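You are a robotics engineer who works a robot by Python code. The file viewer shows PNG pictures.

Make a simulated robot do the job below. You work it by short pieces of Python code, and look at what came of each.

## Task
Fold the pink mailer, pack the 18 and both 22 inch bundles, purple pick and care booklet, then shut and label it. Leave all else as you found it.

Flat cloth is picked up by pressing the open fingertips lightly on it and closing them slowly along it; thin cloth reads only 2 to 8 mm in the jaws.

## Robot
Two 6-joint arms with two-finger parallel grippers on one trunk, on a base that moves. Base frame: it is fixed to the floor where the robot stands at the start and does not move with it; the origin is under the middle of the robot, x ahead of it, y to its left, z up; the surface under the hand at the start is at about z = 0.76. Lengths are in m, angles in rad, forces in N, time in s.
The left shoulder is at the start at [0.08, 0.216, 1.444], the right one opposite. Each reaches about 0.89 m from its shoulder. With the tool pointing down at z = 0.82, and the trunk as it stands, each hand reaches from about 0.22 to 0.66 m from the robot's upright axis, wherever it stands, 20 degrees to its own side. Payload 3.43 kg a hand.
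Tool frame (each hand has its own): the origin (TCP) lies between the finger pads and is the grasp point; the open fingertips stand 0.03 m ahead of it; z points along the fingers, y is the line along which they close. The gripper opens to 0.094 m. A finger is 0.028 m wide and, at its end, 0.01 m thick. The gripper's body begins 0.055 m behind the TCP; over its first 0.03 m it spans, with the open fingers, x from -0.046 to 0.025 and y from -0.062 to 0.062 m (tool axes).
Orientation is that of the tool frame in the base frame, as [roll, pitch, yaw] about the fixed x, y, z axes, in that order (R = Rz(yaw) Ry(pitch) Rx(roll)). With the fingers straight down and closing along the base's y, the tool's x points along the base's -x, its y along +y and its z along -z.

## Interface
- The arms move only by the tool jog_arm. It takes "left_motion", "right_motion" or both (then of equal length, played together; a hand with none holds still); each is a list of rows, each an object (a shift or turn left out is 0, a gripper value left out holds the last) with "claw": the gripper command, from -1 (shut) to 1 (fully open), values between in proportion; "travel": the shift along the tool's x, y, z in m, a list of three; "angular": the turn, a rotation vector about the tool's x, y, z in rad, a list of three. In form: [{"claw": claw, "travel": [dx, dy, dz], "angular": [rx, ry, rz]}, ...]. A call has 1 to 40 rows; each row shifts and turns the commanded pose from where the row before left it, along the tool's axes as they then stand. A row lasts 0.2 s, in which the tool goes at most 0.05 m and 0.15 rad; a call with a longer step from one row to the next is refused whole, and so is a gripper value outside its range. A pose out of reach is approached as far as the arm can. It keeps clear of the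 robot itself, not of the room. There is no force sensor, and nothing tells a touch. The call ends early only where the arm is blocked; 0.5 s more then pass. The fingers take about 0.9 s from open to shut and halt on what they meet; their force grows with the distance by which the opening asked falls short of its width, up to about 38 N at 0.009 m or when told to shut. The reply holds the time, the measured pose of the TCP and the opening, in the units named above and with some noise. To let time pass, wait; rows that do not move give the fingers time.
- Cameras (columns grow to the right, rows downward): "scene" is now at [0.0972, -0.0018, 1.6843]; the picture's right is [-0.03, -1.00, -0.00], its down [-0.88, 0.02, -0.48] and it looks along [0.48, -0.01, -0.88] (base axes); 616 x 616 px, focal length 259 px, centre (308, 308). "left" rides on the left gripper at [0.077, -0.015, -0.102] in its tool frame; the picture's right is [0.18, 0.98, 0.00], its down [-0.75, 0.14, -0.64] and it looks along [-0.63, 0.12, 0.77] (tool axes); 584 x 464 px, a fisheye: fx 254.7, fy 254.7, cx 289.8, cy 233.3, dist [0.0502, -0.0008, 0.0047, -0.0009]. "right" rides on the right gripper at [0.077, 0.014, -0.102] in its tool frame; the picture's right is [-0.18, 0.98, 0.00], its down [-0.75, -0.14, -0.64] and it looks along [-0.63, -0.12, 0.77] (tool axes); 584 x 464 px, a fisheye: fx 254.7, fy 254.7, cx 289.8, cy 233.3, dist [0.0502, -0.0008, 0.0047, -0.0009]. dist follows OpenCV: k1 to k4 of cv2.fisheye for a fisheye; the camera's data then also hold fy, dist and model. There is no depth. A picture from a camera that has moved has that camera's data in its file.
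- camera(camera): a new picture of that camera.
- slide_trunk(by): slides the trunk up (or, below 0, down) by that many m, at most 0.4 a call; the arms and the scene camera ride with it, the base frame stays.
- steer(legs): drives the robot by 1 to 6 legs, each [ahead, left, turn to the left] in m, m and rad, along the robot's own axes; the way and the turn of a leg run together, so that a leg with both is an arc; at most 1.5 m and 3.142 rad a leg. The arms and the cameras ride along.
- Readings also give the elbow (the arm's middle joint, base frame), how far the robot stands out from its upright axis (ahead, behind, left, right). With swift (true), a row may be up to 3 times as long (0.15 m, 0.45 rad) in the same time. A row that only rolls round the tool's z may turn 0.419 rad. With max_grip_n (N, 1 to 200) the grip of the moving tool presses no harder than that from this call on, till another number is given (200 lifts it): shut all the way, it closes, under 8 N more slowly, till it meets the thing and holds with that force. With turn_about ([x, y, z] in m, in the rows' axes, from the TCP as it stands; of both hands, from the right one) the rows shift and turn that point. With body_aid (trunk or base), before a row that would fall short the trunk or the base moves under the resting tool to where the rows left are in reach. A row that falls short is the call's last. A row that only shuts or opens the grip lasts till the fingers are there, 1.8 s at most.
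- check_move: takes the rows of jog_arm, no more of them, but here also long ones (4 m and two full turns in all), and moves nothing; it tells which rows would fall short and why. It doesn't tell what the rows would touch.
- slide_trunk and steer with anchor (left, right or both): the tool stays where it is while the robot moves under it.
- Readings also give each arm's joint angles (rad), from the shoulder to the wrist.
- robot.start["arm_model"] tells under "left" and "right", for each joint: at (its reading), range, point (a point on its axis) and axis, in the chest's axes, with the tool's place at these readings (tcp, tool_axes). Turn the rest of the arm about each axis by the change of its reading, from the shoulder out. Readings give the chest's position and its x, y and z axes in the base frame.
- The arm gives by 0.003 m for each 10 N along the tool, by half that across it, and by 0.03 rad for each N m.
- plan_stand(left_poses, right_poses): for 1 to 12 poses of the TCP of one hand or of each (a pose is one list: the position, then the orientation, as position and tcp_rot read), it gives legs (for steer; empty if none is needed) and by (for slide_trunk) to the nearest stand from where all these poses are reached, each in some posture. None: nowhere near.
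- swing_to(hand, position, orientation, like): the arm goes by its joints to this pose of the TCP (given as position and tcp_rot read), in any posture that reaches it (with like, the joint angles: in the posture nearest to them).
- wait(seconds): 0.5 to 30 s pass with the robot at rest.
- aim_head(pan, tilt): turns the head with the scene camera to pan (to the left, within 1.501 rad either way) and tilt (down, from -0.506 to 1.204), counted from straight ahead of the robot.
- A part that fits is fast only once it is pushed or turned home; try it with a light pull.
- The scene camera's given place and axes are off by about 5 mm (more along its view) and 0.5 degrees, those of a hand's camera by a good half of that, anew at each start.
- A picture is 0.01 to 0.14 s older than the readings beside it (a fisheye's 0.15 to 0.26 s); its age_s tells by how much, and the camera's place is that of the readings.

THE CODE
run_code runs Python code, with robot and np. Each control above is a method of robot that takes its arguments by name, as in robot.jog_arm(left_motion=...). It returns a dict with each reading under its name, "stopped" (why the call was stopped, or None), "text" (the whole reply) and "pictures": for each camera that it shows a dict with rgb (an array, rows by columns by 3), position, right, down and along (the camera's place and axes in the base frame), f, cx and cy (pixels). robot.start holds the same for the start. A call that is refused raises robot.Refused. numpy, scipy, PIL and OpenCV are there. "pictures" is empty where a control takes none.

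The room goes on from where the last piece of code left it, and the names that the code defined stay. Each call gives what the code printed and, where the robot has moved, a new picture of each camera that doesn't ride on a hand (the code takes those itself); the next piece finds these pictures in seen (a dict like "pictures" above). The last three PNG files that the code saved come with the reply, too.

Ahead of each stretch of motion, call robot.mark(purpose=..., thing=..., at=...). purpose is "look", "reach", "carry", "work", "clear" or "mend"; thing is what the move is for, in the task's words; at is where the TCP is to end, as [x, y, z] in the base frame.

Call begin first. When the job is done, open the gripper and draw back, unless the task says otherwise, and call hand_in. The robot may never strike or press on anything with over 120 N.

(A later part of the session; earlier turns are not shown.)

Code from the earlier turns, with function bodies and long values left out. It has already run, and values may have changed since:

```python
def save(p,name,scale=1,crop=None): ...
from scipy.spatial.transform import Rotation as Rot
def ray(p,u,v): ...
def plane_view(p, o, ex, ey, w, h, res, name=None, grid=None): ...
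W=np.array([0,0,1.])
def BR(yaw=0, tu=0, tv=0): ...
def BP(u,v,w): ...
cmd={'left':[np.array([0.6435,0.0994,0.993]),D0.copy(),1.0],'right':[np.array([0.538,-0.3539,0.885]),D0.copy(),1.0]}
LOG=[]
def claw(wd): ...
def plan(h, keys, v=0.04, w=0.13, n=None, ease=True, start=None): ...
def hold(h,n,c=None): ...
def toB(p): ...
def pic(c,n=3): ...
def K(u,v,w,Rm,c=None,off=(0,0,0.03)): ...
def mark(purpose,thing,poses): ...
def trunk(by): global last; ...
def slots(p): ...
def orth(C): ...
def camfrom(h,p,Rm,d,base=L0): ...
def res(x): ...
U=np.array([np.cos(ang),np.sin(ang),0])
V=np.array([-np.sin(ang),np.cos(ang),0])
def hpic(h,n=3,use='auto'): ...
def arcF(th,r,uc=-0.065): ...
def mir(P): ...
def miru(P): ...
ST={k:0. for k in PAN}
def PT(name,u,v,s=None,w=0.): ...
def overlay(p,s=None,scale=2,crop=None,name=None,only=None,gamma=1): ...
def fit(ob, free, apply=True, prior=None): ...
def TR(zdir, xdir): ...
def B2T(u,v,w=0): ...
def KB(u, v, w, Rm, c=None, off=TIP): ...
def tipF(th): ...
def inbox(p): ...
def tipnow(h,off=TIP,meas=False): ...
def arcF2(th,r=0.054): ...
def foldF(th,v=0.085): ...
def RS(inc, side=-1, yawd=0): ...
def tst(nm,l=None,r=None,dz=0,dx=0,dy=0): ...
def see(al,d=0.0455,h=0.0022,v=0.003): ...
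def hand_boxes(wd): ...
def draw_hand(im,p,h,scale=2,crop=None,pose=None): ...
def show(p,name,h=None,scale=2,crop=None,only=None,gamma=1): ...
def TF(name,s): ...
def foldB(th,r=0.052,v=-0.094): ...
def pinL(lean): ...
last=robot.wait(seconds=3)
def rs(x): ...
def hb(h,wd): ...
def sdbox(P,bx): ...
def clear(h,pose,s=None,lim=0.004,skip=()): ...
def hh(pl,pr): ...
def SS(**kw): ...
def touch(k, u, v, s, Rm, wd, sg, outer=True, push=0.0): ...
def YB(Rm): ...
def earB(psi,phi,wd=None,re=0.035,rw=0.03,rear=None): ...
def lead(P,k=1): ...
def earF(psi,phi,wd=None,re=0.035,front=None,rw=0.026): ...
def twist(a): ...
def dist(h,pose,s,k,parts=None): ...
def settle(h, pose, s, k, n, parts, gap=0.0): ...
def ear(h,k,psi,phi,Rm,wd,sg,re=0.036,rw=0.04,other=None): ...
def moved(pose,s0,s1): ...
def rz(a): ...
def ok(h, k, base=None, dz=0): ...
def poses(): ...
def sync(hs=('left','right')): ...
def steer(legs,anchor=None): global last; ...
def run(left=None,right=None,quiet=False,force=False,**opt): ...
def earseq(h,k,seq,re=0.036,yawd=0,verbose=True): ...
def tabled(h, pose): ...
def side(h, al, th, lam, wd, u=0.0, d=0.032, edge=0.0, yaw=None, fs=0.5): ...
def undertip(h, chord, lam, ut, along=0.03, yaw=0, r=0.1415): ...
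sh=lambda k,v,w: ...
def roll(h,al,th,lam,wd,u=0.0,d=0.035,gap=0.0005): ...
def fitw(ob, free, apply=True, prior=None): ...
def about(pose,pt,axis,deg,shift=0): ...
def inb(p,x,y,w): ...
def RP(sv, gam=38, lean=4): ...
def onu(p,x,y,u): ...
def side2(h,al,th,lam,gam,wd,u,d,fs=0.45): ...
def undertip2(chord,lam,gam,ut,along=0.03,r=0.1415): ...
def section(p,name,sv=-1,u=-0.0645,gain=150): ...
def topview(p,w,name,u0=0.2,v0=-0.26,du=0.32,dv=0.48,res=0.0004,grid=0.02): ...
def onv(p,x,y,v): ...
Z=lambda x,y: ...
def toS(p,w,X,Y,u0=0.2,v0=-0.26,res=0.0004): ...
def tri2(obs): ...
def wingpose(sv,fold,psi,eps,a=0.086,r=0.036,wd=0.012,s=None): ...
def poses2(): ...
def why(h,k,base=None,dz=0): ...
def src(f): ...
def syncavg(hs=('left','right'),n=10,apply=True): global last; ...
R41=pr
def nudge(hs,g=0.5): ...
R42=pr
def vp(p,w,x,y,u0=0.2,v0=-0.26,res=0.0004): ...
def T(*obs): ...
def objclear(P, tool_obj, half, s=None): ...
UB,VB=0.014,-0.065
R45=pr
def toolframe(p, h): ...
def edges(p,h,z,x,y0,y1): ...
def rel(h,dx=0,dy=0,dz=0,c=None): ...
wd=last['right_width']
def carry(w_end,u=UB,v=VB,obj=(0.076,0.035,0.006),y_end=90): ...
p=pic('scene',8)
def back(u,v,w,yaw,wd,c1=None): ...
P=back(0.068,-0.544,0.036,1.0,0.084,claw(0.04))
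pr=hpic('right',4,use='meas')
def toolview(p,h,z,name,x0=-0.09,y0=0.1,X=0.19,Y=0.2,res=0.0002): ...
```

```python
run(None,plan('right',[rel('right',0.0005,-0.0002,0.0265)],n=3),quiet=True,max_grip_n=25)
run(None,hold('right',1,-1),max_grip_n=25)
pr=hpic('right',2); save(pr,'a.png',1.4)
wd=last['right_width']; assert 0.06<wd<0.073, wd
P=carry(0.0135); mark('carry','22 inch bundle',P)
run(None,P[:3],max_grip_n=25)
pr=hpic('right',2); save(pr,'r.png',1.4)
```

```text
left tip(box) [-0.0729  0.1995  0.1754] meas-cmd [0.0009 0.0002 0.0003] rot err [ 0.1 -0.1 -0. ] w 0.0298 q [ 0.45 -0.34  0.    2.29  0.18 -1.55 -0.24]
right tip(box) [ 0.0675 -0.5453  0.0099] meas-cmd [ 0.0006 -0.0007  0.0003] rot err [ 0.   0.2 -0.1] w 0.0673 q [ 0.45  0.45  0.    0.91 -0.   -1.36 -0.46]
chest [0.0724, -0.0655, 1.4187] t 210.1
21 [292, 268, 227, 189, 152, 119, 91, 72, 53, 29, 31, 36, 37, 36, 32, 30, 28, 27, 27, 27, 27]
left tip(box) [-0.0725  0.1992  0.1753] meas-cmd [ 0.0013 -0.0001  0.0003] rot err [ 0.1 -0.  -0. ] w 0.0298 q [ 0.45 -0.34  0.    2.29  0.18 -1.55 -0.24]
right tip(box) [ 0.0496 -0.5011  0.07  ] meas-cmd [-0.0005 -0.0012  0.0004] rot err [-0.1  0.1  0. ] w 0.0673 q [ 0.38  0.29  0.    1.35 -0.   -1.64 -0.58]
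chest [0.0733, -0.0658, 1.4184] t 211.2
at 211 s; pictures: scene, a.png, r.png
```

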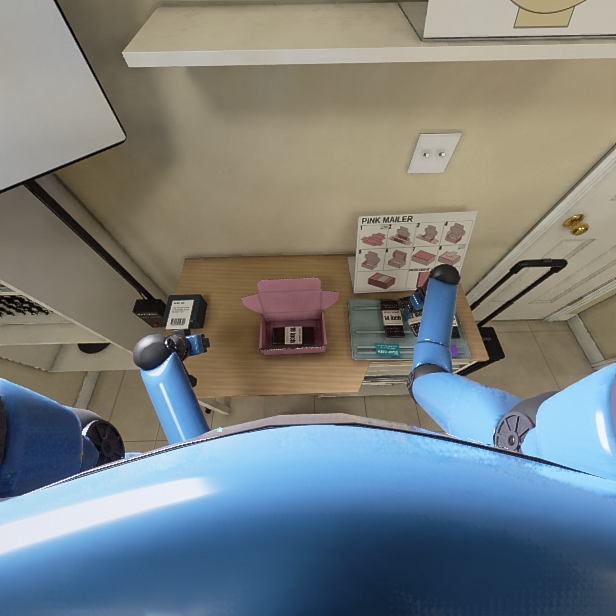

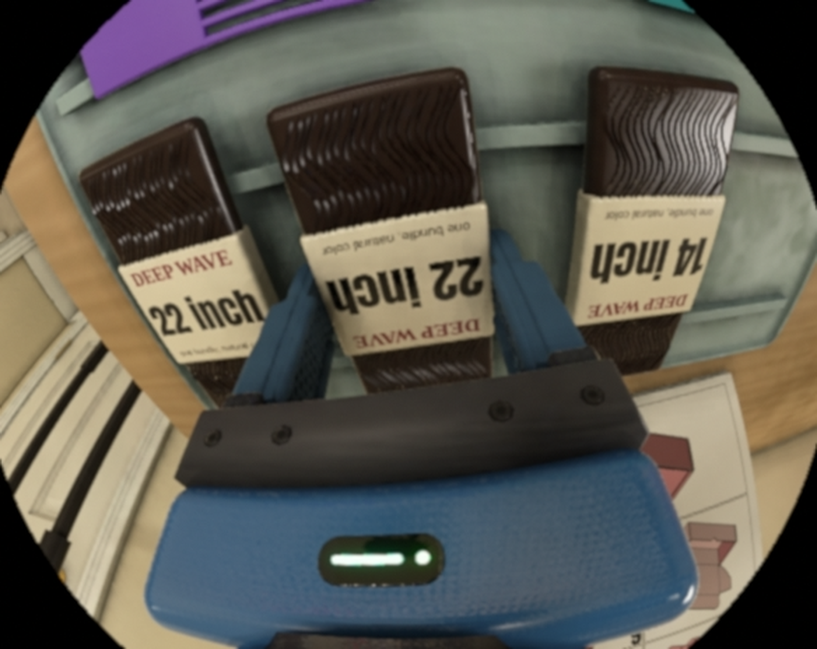

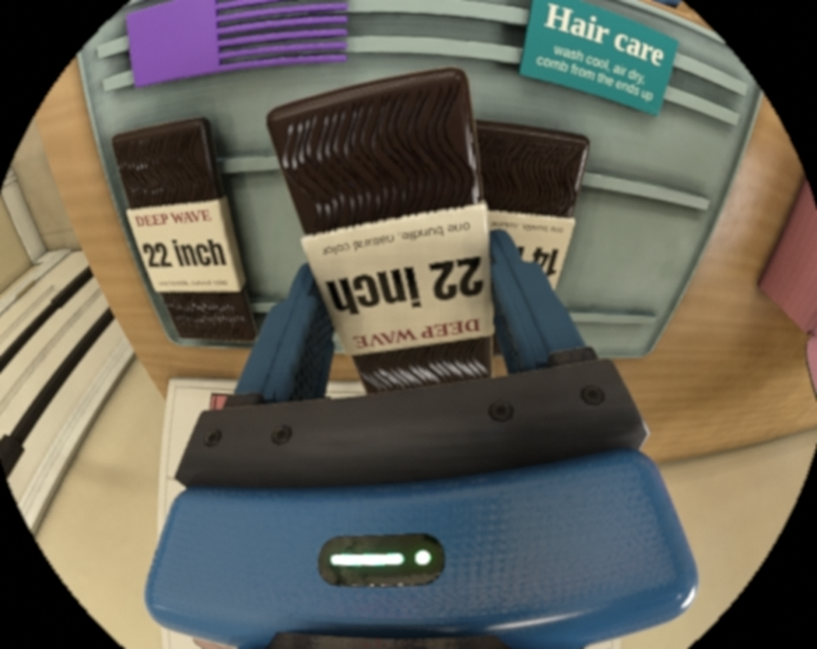

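```python
P2=[(q[0]-W*0.001*(i==len(P)-4),q[1],q[2]) for i,q in enumerate(P[3:])]
run(None,P2,max_grip_n=25)
wd=last['right_width']; assert 0.06<wd<0.073, wd
robot.mark(purpose='clear',thing='22 inch bundle',at=[float(x) for x in K(UB,VB-0.01,0.09,BR(90))[0]])
run(None,hold('right',1,claw(0.078)),quiet=True)
pr=hpic('right',2); save(pr,'r.png',1.6)
```

```text
left tip(box) [-0.0729  0.1994  0.1756] meas-cmd [0.0008 0.0001 0.0005] rot err [ 0.  -0.1 -0.1] w 0.0298 q [ 0.45 -0.34  0.    2.29  0.18 -1.55 -0.24]
right tip(box) [ 0.0156 -0.0647  0.0135] meas-cmd [0.0017 0.0005 0.001 ] rot err [-0.4  0.1 -0.2] w 0.0673 q [-0.6   0.37  0.    1.04 -0.   -1.42 -0.97]
chest [0.0719, -0.0661, 1.4196] t 215.1
at 216 s; pictures: scene, r.png
```

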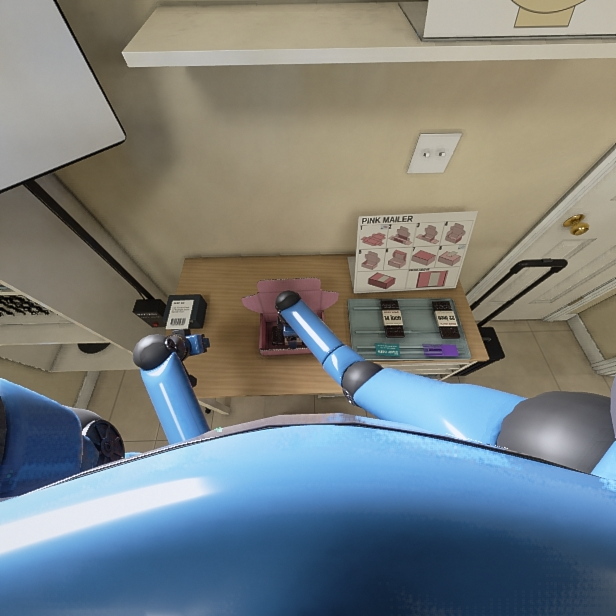

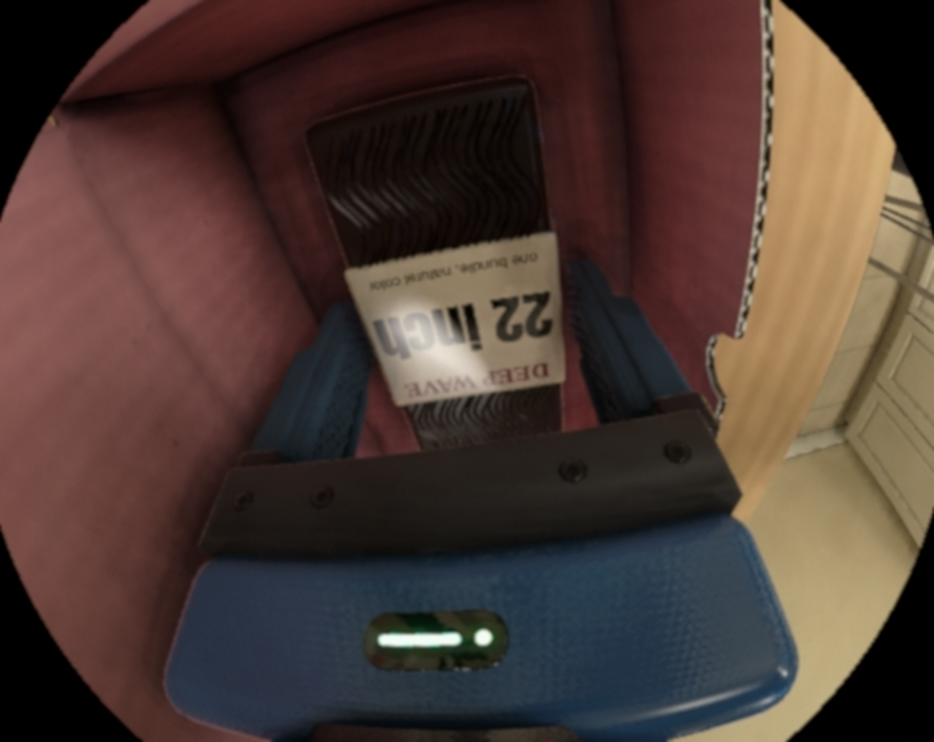

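```python
P=back(0.059,-0.636,0.036,-1.7,0.078)
robot.mark(purpose='reach',thing='second 22 inch bundle',at=[float(x) for x in K(0.059,-0.636,0.0105,BR(-1.7))[0]])
run(None,P); nudge('right',0.3)
pr=hpic('right',4,use='meas'); R50=pr
toolview(pr,'right',0.043,'a.png'); save(pr,'r.png',1.6)
for x in (0.024,-0.02): print(x,edges(pr,'right',0.043,x,-0.06,-0.026),edges(pr,'right',0.043,x,0.026,0.042))
```

```text
left tip(box) [-0.0728  0.1996  0.1754] meas-cmd [0.0009 0.0003 0.0003] rot err [ 0.  -0.1 -0.1] w 0.0298 q [ 0.45 -0.34  0.    2.29  0.18 -1.55 -0.24]
right tip(box) [ 0.0565 -0.6367  0.037 ] meas-cmd [-0.0025 -0.0006  0.001 ] rot err [-0.2  0.  -0.4] w 0.0786 q [ 0.61  0.58  0.    0.79 -0.   -1.36 -0.58]
chest [0.0721, -0.0658, 1.4195] t 220.2
0.024 [(np.float64(-53.1), 2.1), (np.float64(-50.8), -3.0), (np.float64(-48.1), 0.8), (np.float64(-44.5), 0.8), (np.float64(-36.7), 6.1), (np.float64(-29.9), -4.2), (np.float64(-28.6), 4.0), (np.float64(-26.4), -2.8)] [(np.float64(31.1), -6.6)]
-0.02 [(np.float64(-45.1), 3.2), (np.float64(-36.5), 2.9)] [(np.float64(30.8), -2.8), (np.float64(32.0), -5.6), (np.float64(35.5), 0.8), (np.float64(41.7), -2.8)]
at 220 s; pictures: scene, a.png, r.png
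```

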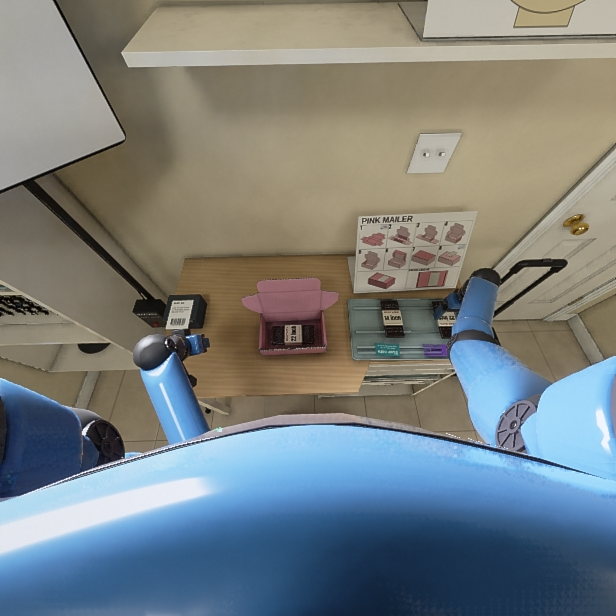

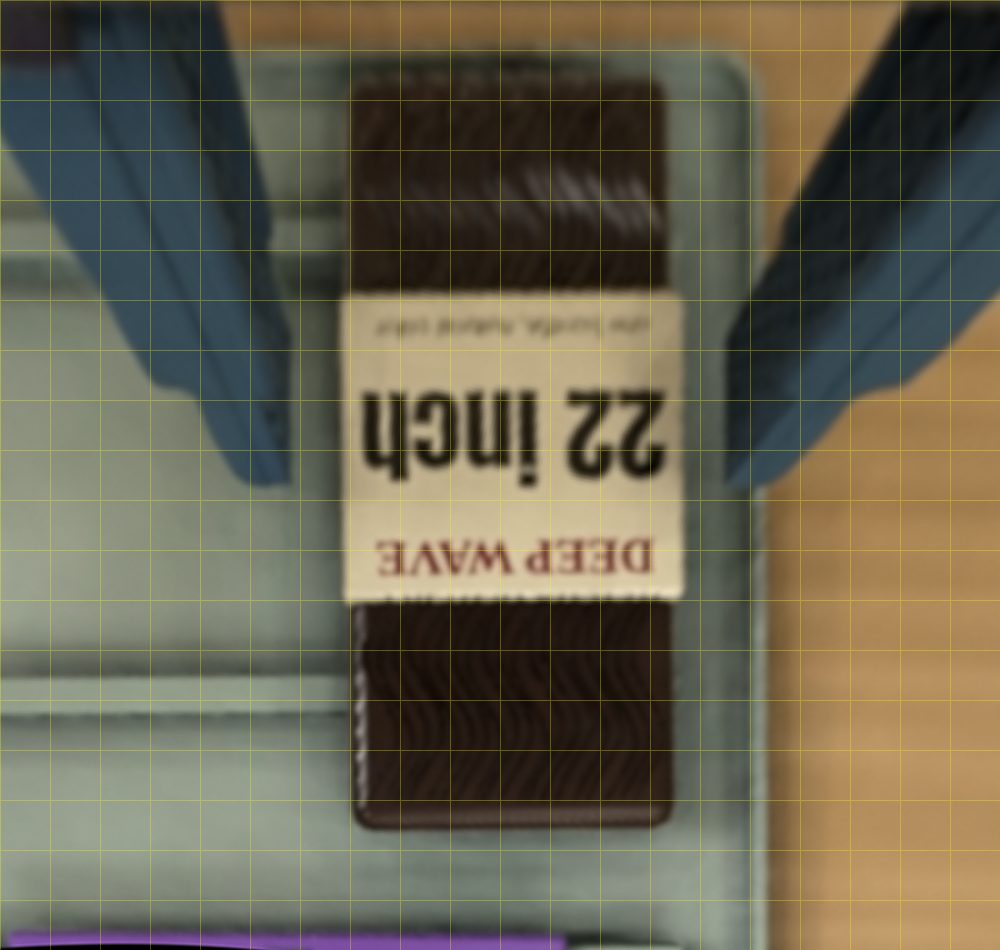

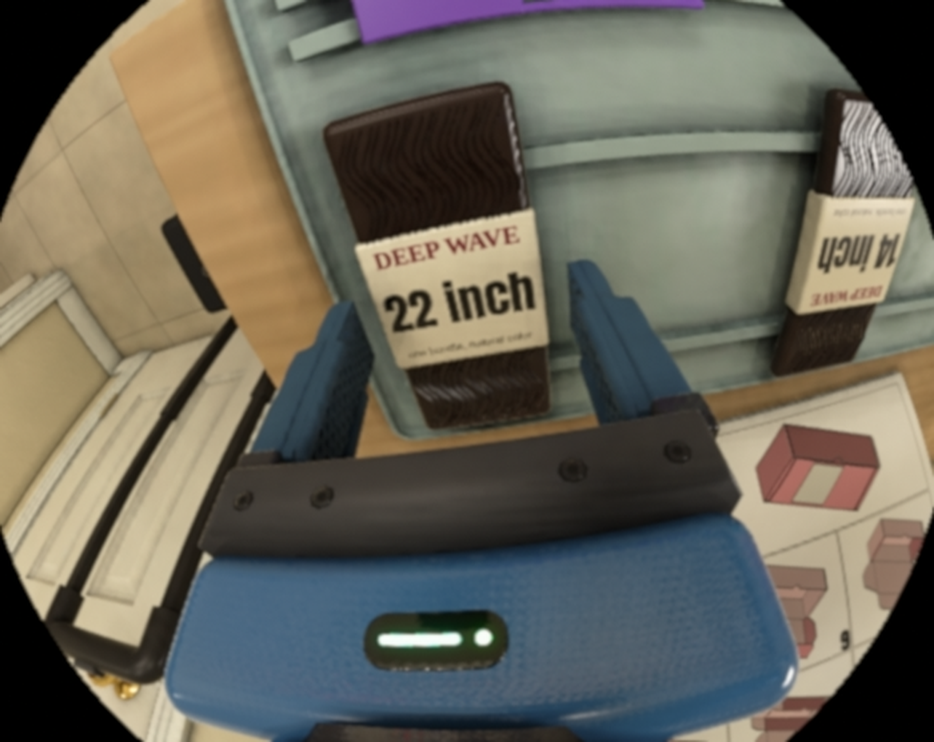

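```python
k=rel('right',-0.0005,-0.0025,0.0268); k=(k[0],rz(0.6)@k[1],k[2])
run(None,plan('right',[k],n=3),quiet=True,max_grip_n=25)
run(None,hold('right',1,-1),max_grip_n=25)
wd=last['right_width']; assert 0.06<wd<0.073, wd
P=carry(0.0245); mark('carry','second 22 inch bundle',P)
run(None,P[:3],quiet=True,max_grip_n=25)
wd=last['right_width']; assert 0.06<wd<0.073, wd
run(None,P[3:],max_grip_n=25)
wd=last['right_width']; assert 0.06<wd<0.073, wd
robot.mark(purpose='clear',thing='second 22 inch bundle',at=[float(x) for x in K(UB,VB-0.01,0.09,BR(90))[0]])
run(None,hold('right',1,claw(0.078)),quiet=True)
pr=hpic('right',3); R51=pr; save(pr,'r.png',1.6)
p=pic('scene',6); plane_view(p,BP(0.0,-0.32,0.014),-V,-U,0.36,0.11,0.0003,'a.png',0.01)
plane_view(R50,BP(0.0,-0.32,0.014),-V,-U,0.36,0.11,0.0003,'b.png',0.01)
```

```text
left tip(box) [-0.073   0.1996  0.1754] meas-cmd [0.0007 0.0003 0.0003] rot err [ 0.  -0.1 -0.1] w 0.0298 q [ 0.45 -0.34  0.    2.29  0.18 -1.55 -0.24]
right tip(box) [ 0.0593 -0.6406  0.0098] meas-cmd [ 0.0006 -0.0017  0.0003] rot err [-0.3 -0.1 -0.3] w 0.0673 q [ 0.61  0.65  0.    0.55 -0.   -1.2  -0.59]
chest [0.0719, -0.0659, 1.4195] t 222.1
21 [384, 360, 312, 266, 222, 180, 140, 106, 83, 53, 31, 36, 37, 36, 34, 33, 28, 28, 28, 27, 27]
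left tip(box) [-0.0737  0.1992  0.174 ] meas-cmd [ 0.0001  0.     -0.0011] rot err [-0.1 -0.1 -0.1] w 0.0298 q [ 0.45 -0.34  0.    2.29  0.18 -1.55 -0.24]
right tip(box) [ 0.015  -0.0652  0.0255] meas-cmd [ 0.0009 -0.0001  0.001 ] rot err [-0.1 -0.2 -0.1] w 0.0673 q [-0.6   0.35  0.    1.11 -0.   -1.46 -0.97]
chest [0.0709, -0.066, 1.4189] t 227.2
at 228 s; pictures: scene, r.png, a.png, b.png
```

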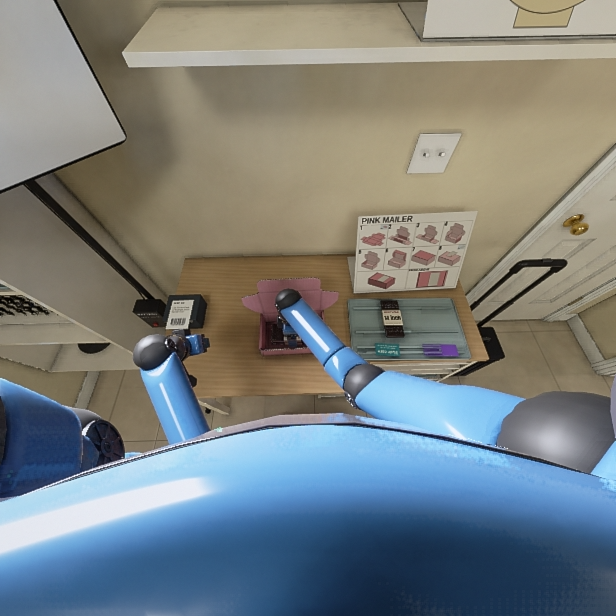

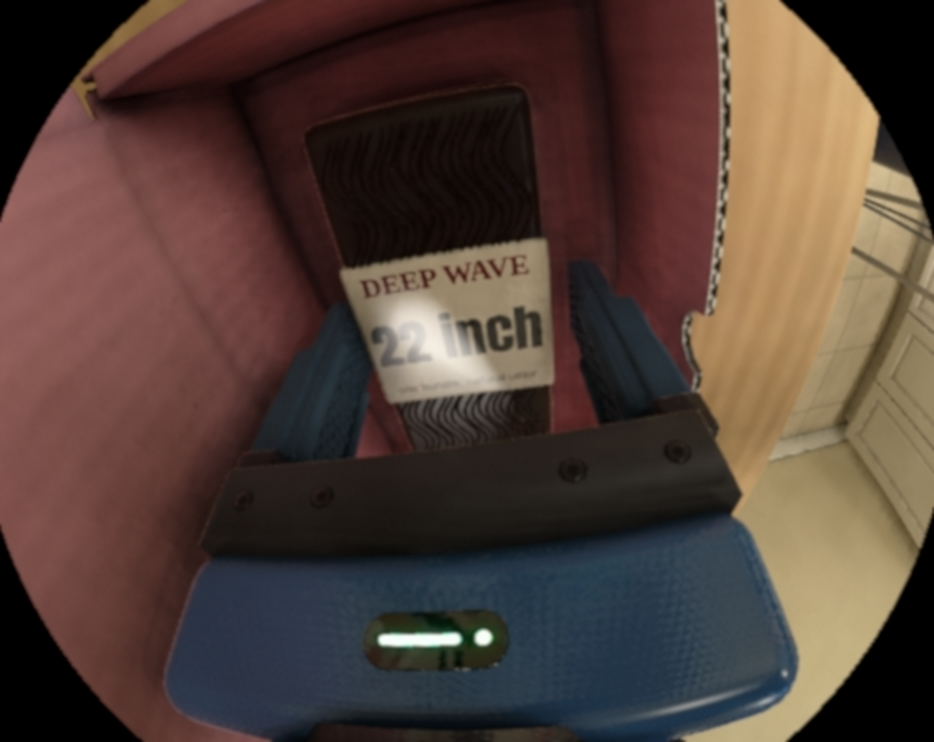

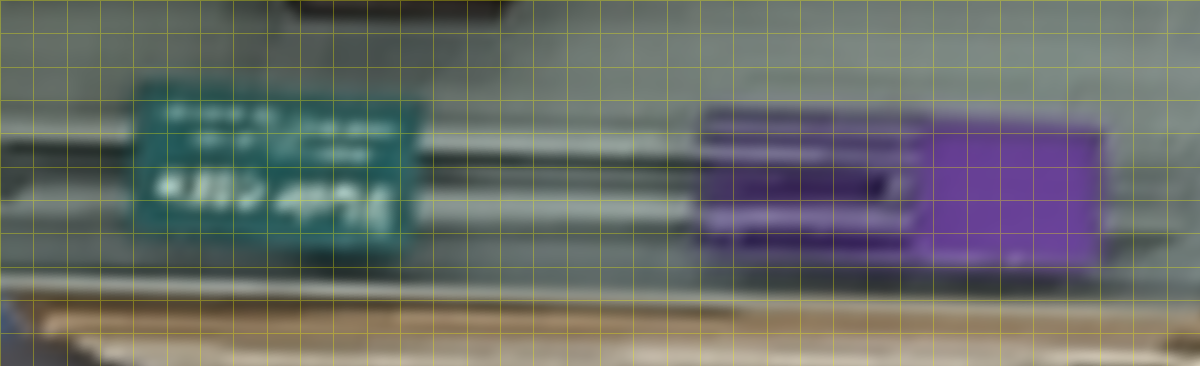

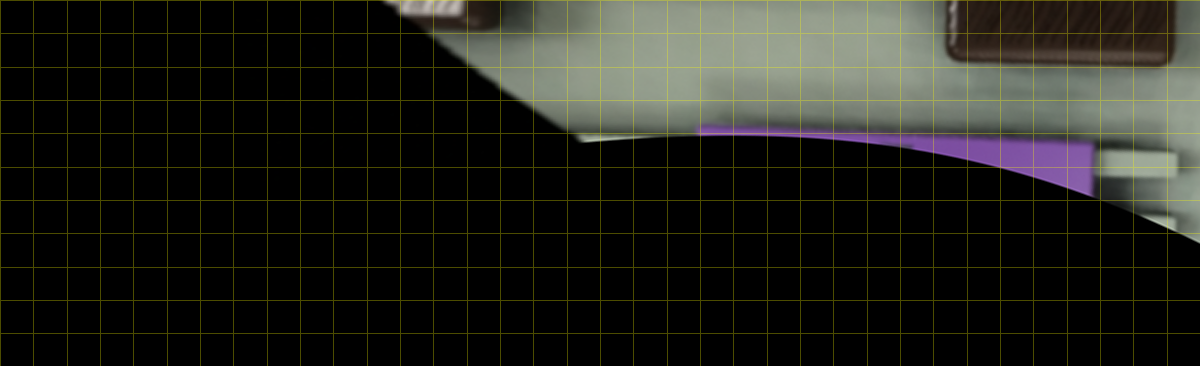

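```python
def back2(u,v,w,yaw,wd):
    t=toB(tipnow('right',(0,0,0.03))); c=cmd['right'][2]
    ks=[K(t[0]-0.002,t[1]-0.004,0.075,BR(90),c),K(0.0,-0.16,0.10,BR(90),c),K(u+0.008,v+0.04,w+0.025,BR(yaw),claw(wd)),K(u,v,w,BR(yaw),claw(wd))]
    P=plan('right',ks,v=0.045,w=0.14)
    cl=[clear('right',q,ST,0.006) for q in P]; assert not any(cl),cl
    return P
P=back2(-0.057,-0.603,0.032,87.5,0.054)
robot.mark(purpose='reach',thing='purple pick',at=[float(x) for x in K(-0.057,-0.603,0.009,BR(87.5))[0]])
run(None,P); nudge('right',0.3)
pr=hpic('right',4); R52=pr
toolview(pr,'right',0.0475,'a.png'); save(pr,'r.png',2)
plane_view(pr,BP(0.0,-0.34,0.014),-V,-U,0.36,0.11,0.0003,'b.png',0.01)
```

```text
left tip(box) [-0.0735  0.1989  0.174 ] meas-cmd [ 0.0003 -0.0003 -0.0011] rot err [-0.1 -0.1 -0.1] w 0.0298 q [ 0.45 -0.34  0.    2.29  0.18 -1.55 -0.24]
right tip(box) [-0.0555 -0.6042  0.0316] meas-cmd [ 0.0014 -0.0012 -0.0004] rot err [ 0.  -0.1  0.1] w 0.0543 q [ 0.7   0.19  0.    1.37  0.   -1.56 -2.23]
chest [0.0712, -0.0664, 1.4189] t 231.4
at 231 s; pictures: scene, a.png, r.png, b.png
```

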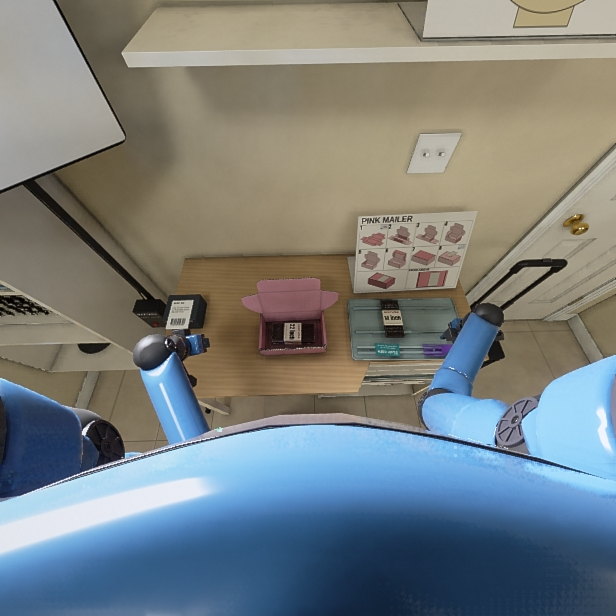

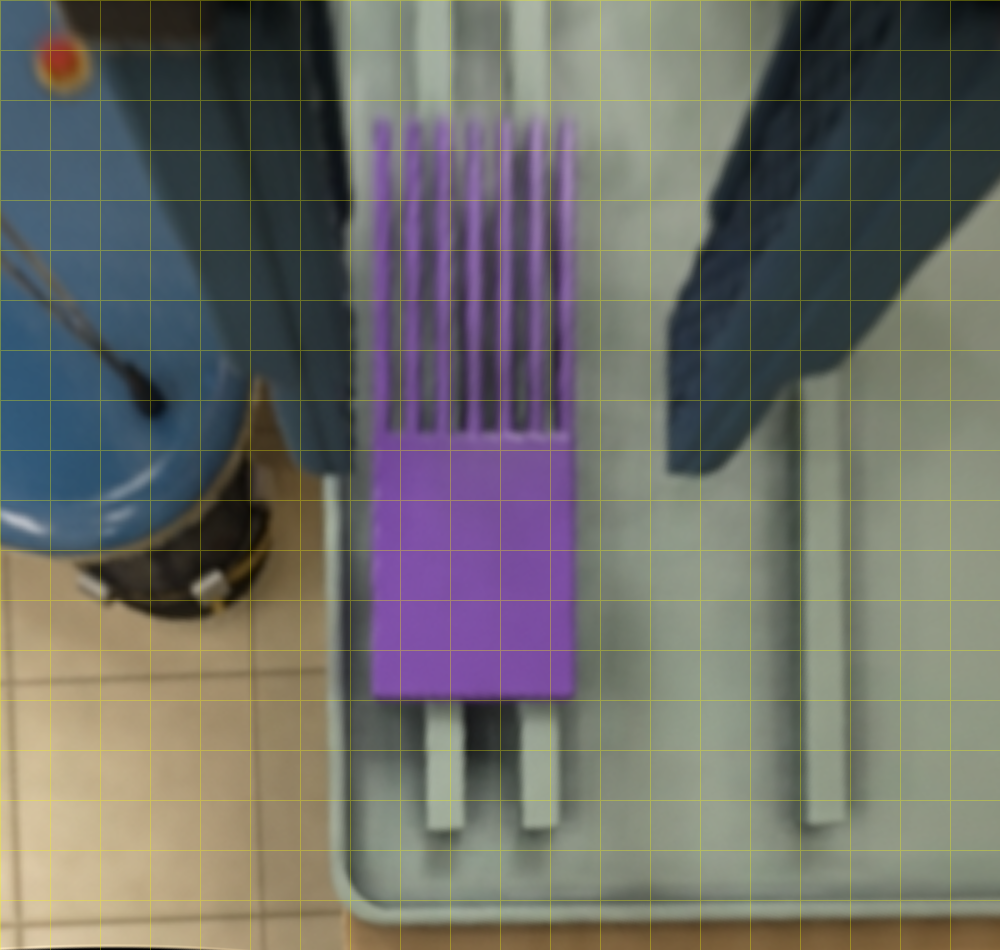

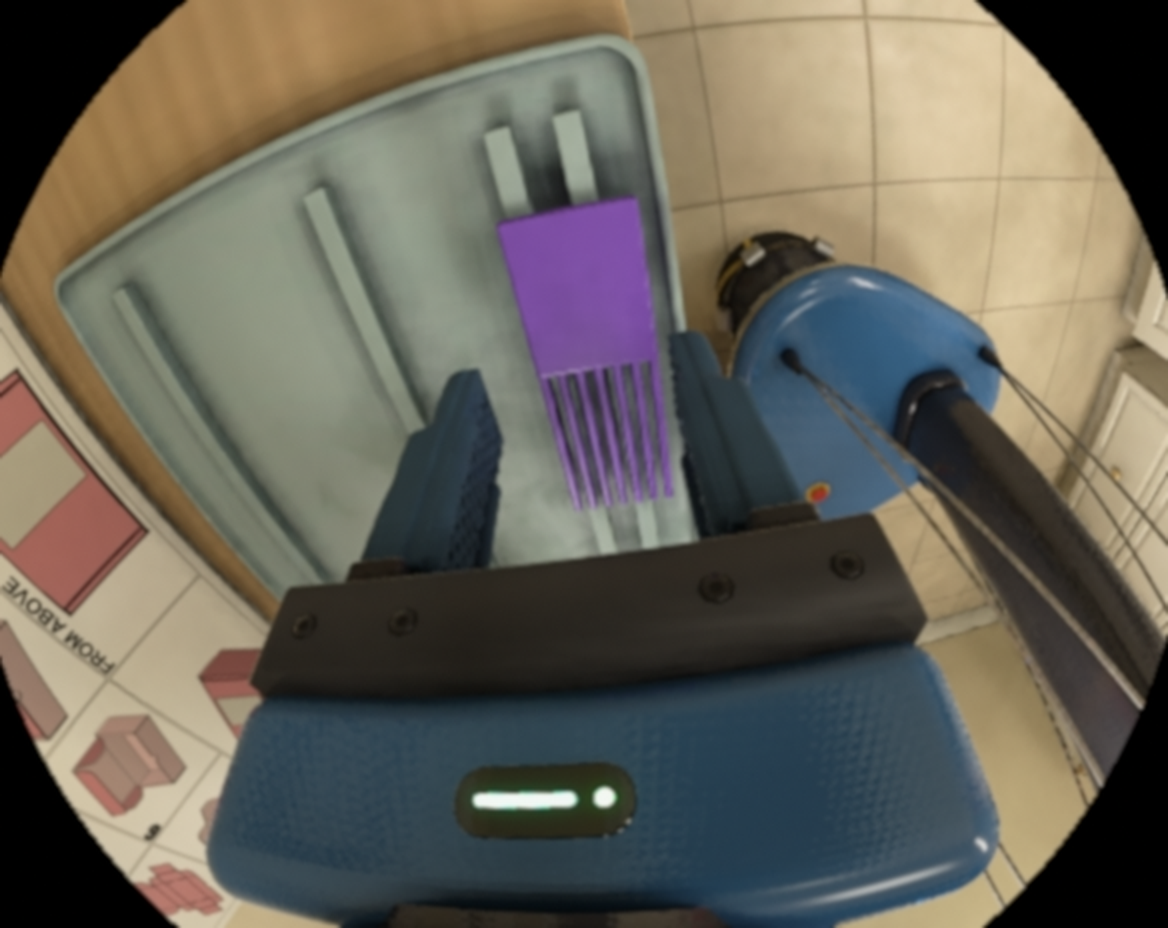

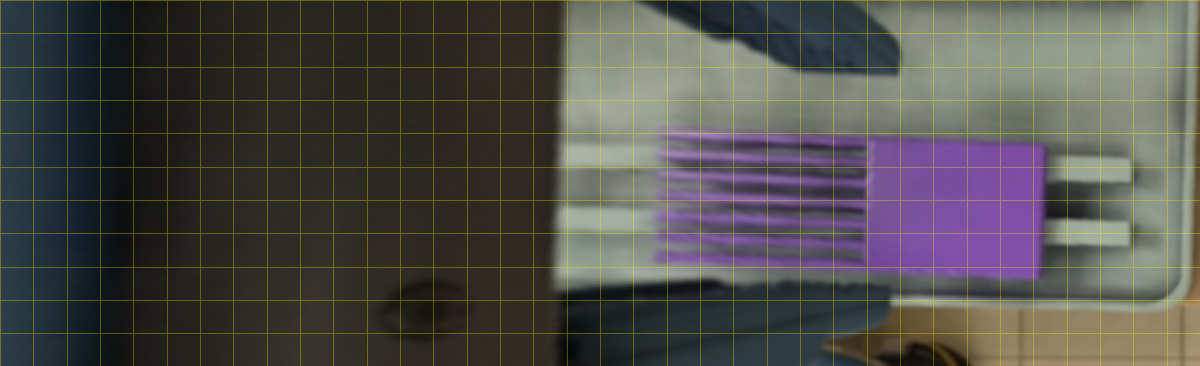

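```python
f41=lambda x,y:(x/5,100+y/5)
print('pick rail',T((R41,f41(120,272)),(R42,vp(R42,0.024,97,583))),T((R41,f41(62,245)),(R42,vp(R42,0.024,97,598))))
print('bundle rail',T((R41,f41(505,472)),(R42,vp(R42,0.024,100,448))),T((R41,f41(470,455)),(R42,vp(R42,0.024,100,462))))
# rim line: intersect the plane through R42's view of it with rays of R41
a=ray(R42,*vp(R42,0.024,56,560)); b=ray(R42,*vp(R42,0.024,59,360)); n=np.cross(a,b); o=np.array(R42['position'])
for x,y in ((50,72),(300,228),(600,400),(900,572)):
    d=ray(R41,*f41(x,y)); q=np.array(R41['position']); print('rim',np.round(toB(q+d*((o-q)@n)/(d@n)),4))
# pick corners
v52=lambda x,y:vp(R52,0.014,x,y,0.0,-0.34,0.0003); v50=lambda x,y:vp(R50,0.014,x,y,0.0,-0.32,0.0003)
v45=lambda x,y:vp(R45,0.023,x,y,0.17,-0.48,0.00025)
print(T((R52,v52(1046,145)),(R50,v50(1094,143)),(R45,v45(638,832))),T((R52,v52(1046,145)),(R45,v45(638,832))),T((R50,v50(1094,143)),(R45,v45(638,832))))
print(T((R52,v52(660,128)),(R45,v45(192,814))),T((R42,vp(R42,0.024,634,589)),(R45,v45(192,814))),T((R50,v50(697,125)),(R42,vp(R42,0.024,634,589))))
print('rail end',T((R52,v52(1131,158)),(R45,v45(723,843))),T((R50,v50(1177,151)),(R45,v45(723,843))))
```

```text
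pick rail [-0.0343 -0.2957  0.0103] [-0.041  -0.2959  0.0104]
bundle rail [ 0.0243 -0.2968  0.0109] [ 0.0181 -0.2969  0.0108]
rim [-0.0537 -0.2768  0.0066]
rim [-0.0239 -0.2772  0.0067]
rim [ 0.0235 -0.2778  0.0061]
rim [ 0.1016 -0.279   0.0063]
[-0.0424 -0.6512  0.0053] [-0.0415 -0.6521  0.0045] [-0.0422 -0.6493  0.0086]
[-0.0361 -0.5264  0.0023] [-0.0364 -0.527   0.012 ] [-0.0377 -0.5277  0.0115]
rail end [-0.0452 -0.6791  0.0009] [-0.0459 -0.6768  0.0036]
at 231 s; pictures: none, as the robot has not moved
```

```python
run(None,plan('right',[rel('right',0.010,0.0052,0.012),rel('right',0.010,0.0052,0.0238)],n=4),quiet=True,max_grip_n=15)
run(None,hold('right',1,-1),max_grip_n=15)
wd=last['right_width']; pr=hpic('right',2); save(pr,'a.png',1.4); assert 0.034<wd<0.046, wd
def carry2(w_end,u,v):
    t=toB(tipnow('right',(0,0,0.03))); Rm=cmd['right'][1]
    ks=[K(t[0],t[1]+0.002,t[2]+0.022,Rm,-1),K(t[0]+0.01,t[1]+0.05,0.07,BR(89),-1),K(0.0,-0.19,0.102,BR(90),-1),K(u-0.003,v-0.012,0.092,BR(90),-1),K(u,v,w_end+0.018,BR(90),-1),K(u,v,w_end,BR(90),-1)]
    P=plan('right',ks[:-1],v=0.045,w=0.14)
    P+=plan('right',ks[-1:],n=3,start=P[-1])
    oc=objclear(P,np.array([-0.01,0,0.026]),(0.07,0.026,0.003)); print(len(P),oc); assert min(oc)>12
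    return P
P=carry2(0.0365,UB+0.001,VB-0.0185); mark('carry','purple pick',P)
run(None,P[:3],max_grip_n=15)
pr=hpic('right',2); save(pr,'r.png',1.4)
```

```text
left tip(box) [-0.0745  0.1993  0.1743] meas-cmd [-0.0007  0.0001 -0.0008] rot err [-0.1 -0.1 -0.1] w 0.0298 q [ 0.45 -0.34  0.    2.29  0.18 -1.55 -0.24]
right tip(box) [-0.0637 -0.6131  0.0099] meas-cmd [-0.0014  0.0001  0.0018] rot err [-0.   0.3 -0. ] w 0.0413 q [ 0.73  0.21  0.    1.27 -0.   -1.48 -2.26]
chest [0.0702, -0.0654, 1.4187] t 233.7
18 [339, 312, 270, 228, 186, 147, 111, 78, 43, 33, 34, 33, 28, 27, 30, 30, 30, 30]
left tip(box) [-0.0741  0.1992  0.1746] meas-cmd [-0.0004 -0.0002 -0.0005] rot err [ 0.2 -0.2  0. ] w 0.0298 q [ 0.45 -0.34  0.    2.29  0.18 -1.55 -0.24]
right tip(box) [-0.0513 -0.55    0.0729] meas-cmd [-0.0012  0.0009  0.0003] rot err [ 0.1 -0.2 -0.1] w 0.0411 q [ 0.59  0.1   0.    1.61  0.   -1.7  -2.15]
chest [0.072, -0.0674, 1.4181] t 234.9
at 235 s; pictures: scene, a.png, r.png
```

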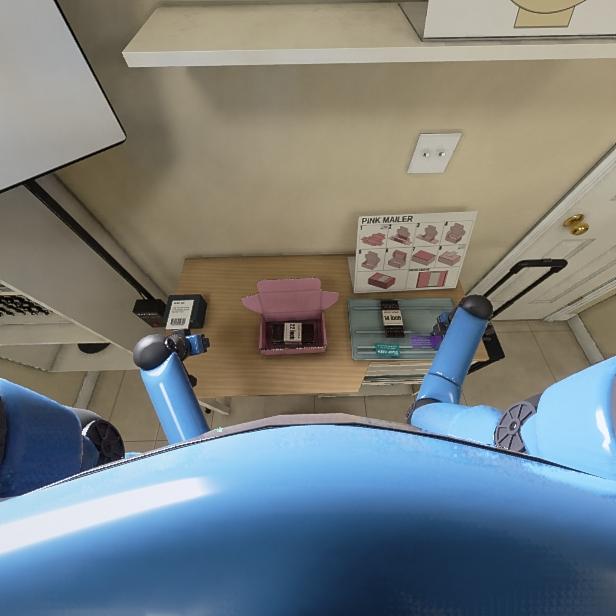

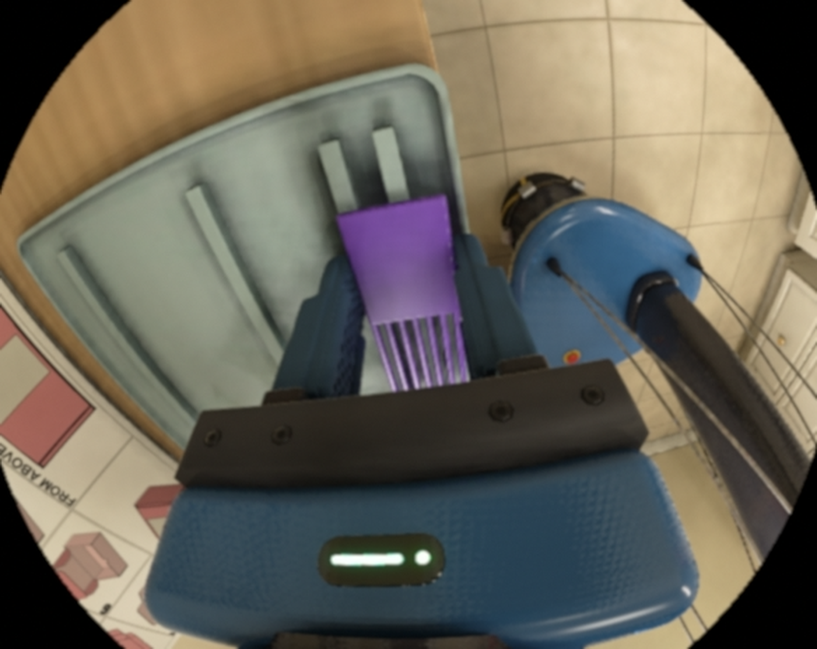

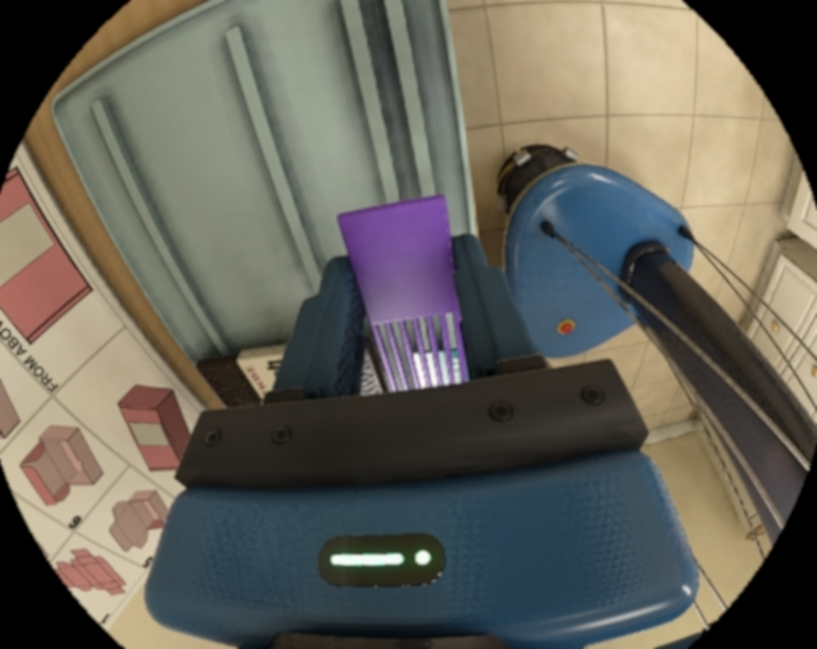

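```python
for z in (0.017,0.02): print(z,edges(R51,'right',z,0.026,-0.042,-0.028),edges(R51,'right',z,0.026,0.026,0.042))
run(None,P[3:],max_grip_n=15)
wd=last['right_width']; assert 0.034<wd<0.046, wd
robot.mark(purpose='clear',thing='purple pick',at=[float(x) for x in K(UB,VB-0.03,0.09,BR(90))[0]])
run(None,hold('right',1,claw(0.06)),quiet=True)
pr=hpic('right',2); R53=pr; save(pr,'r.png',1.6)
```

```text
0.017 [(np.float64(-35.5), 4.9), (np.float64(-29.0), -3.0)] [(np.float64(31.1), -5.3)]
0.02 [(np.float64(-36.5), 4.9), (np.float64(-30.6), -1.3), (np.float64(-28.9), 1.0)] [(np.float64(31.6), -4.6)]
left tip(box) [-0.0745  0.1997  0.1745] meas-cmd [-0.0008  0.0003 -0.0006] rot err [ 0.1 -0.1  0. ] w 0.0298 q [ 0.45 -0.34  0.    2.29  0.18 -1.55 -0.24]
right tip(box) [ 0.0147 -0.0822  0.0363] meas-cmd [-0.0003  0.0013 -0.0002] rot err [-0.1 -0.  -0.1] w 0.0411 q [-0.57  0.32  0.    1.2  -0.   -1.52 -1.  ]
chest [0.0709, -0.0653, 1.4189] t 238.3
at 239 s; pictures: scene, r.png
```

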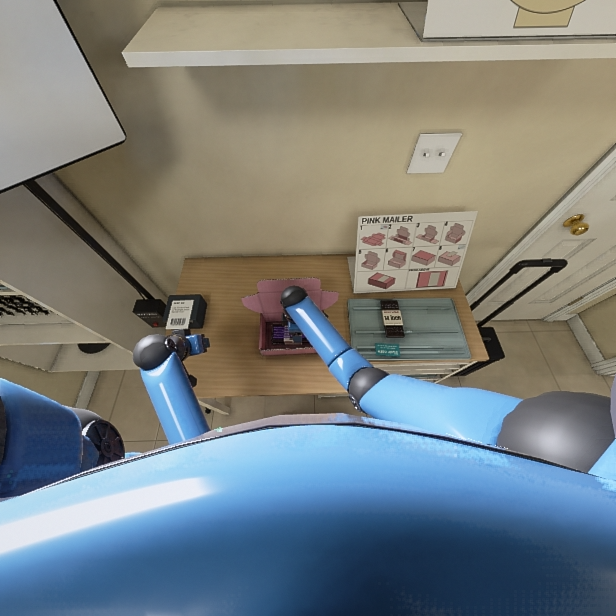

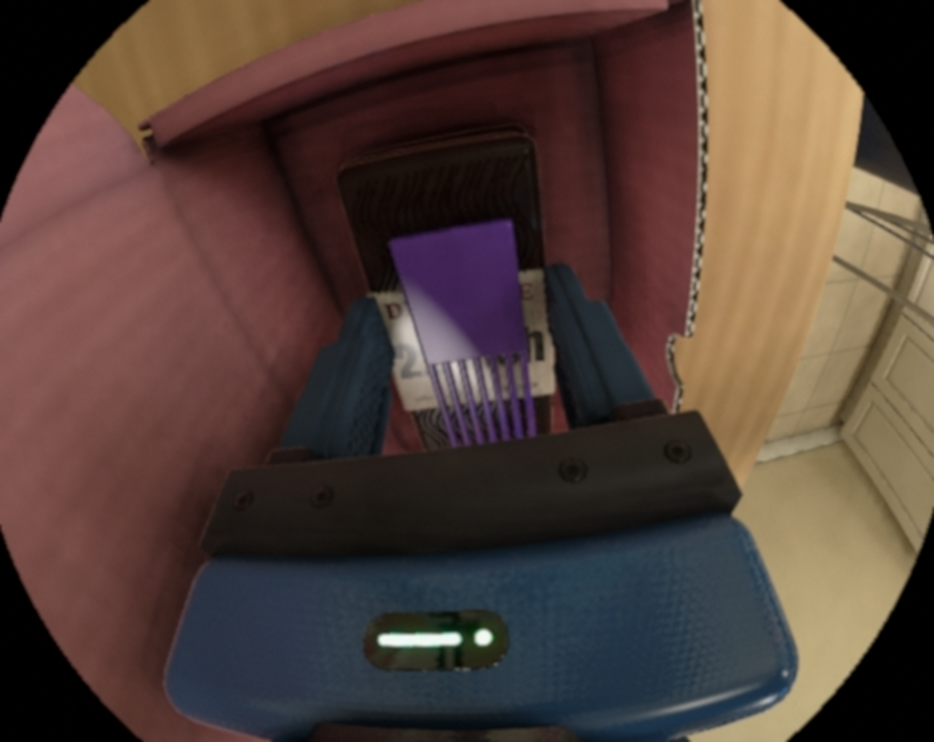

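```python
P=back2(-0.053,-0.402,0.032,85,0.059)
robot.mark(purpose='reach',thing='care booklet',at=[float(x) for x in K(-0.053,-0.402,0.008,BR(85))[0]])
run(None,P); nudge('right',0.3)
pr=hpic('right',4); R54=pr
toolview(pr,'right',0.0495,'a.png'); save(pr,'r.png',1.6)
p=pic('scene',6); S54=p; show(p,'s0.png','right',scale=8,crop=(225,265,355,365))
```

```text
left tip(box) [-0.0744  0.1994  0.1744] meas-cmd [-0.0006  0.0001 -0.0007] rot err [ 0.1 -0.1  0. ] w 0.0298 q [ 0.45 -0.34  0.    2.29  0.18 -1.55 -0.24]
right tip(box) [-0.0537 -0.4     0.0317] meas-cmd [-0.0007  0.0022 -0.0003] rot err [-0.3 -0.  -0.4] w 0.0594 q [ 0.21 -0.07  0.    1.67 -0.   -1.6  -1.69]
chest [0.0709, -0.0649, 1.4189] t 241.7
at 242 s; pictures: scene, a.png, r.png, s0.png
```

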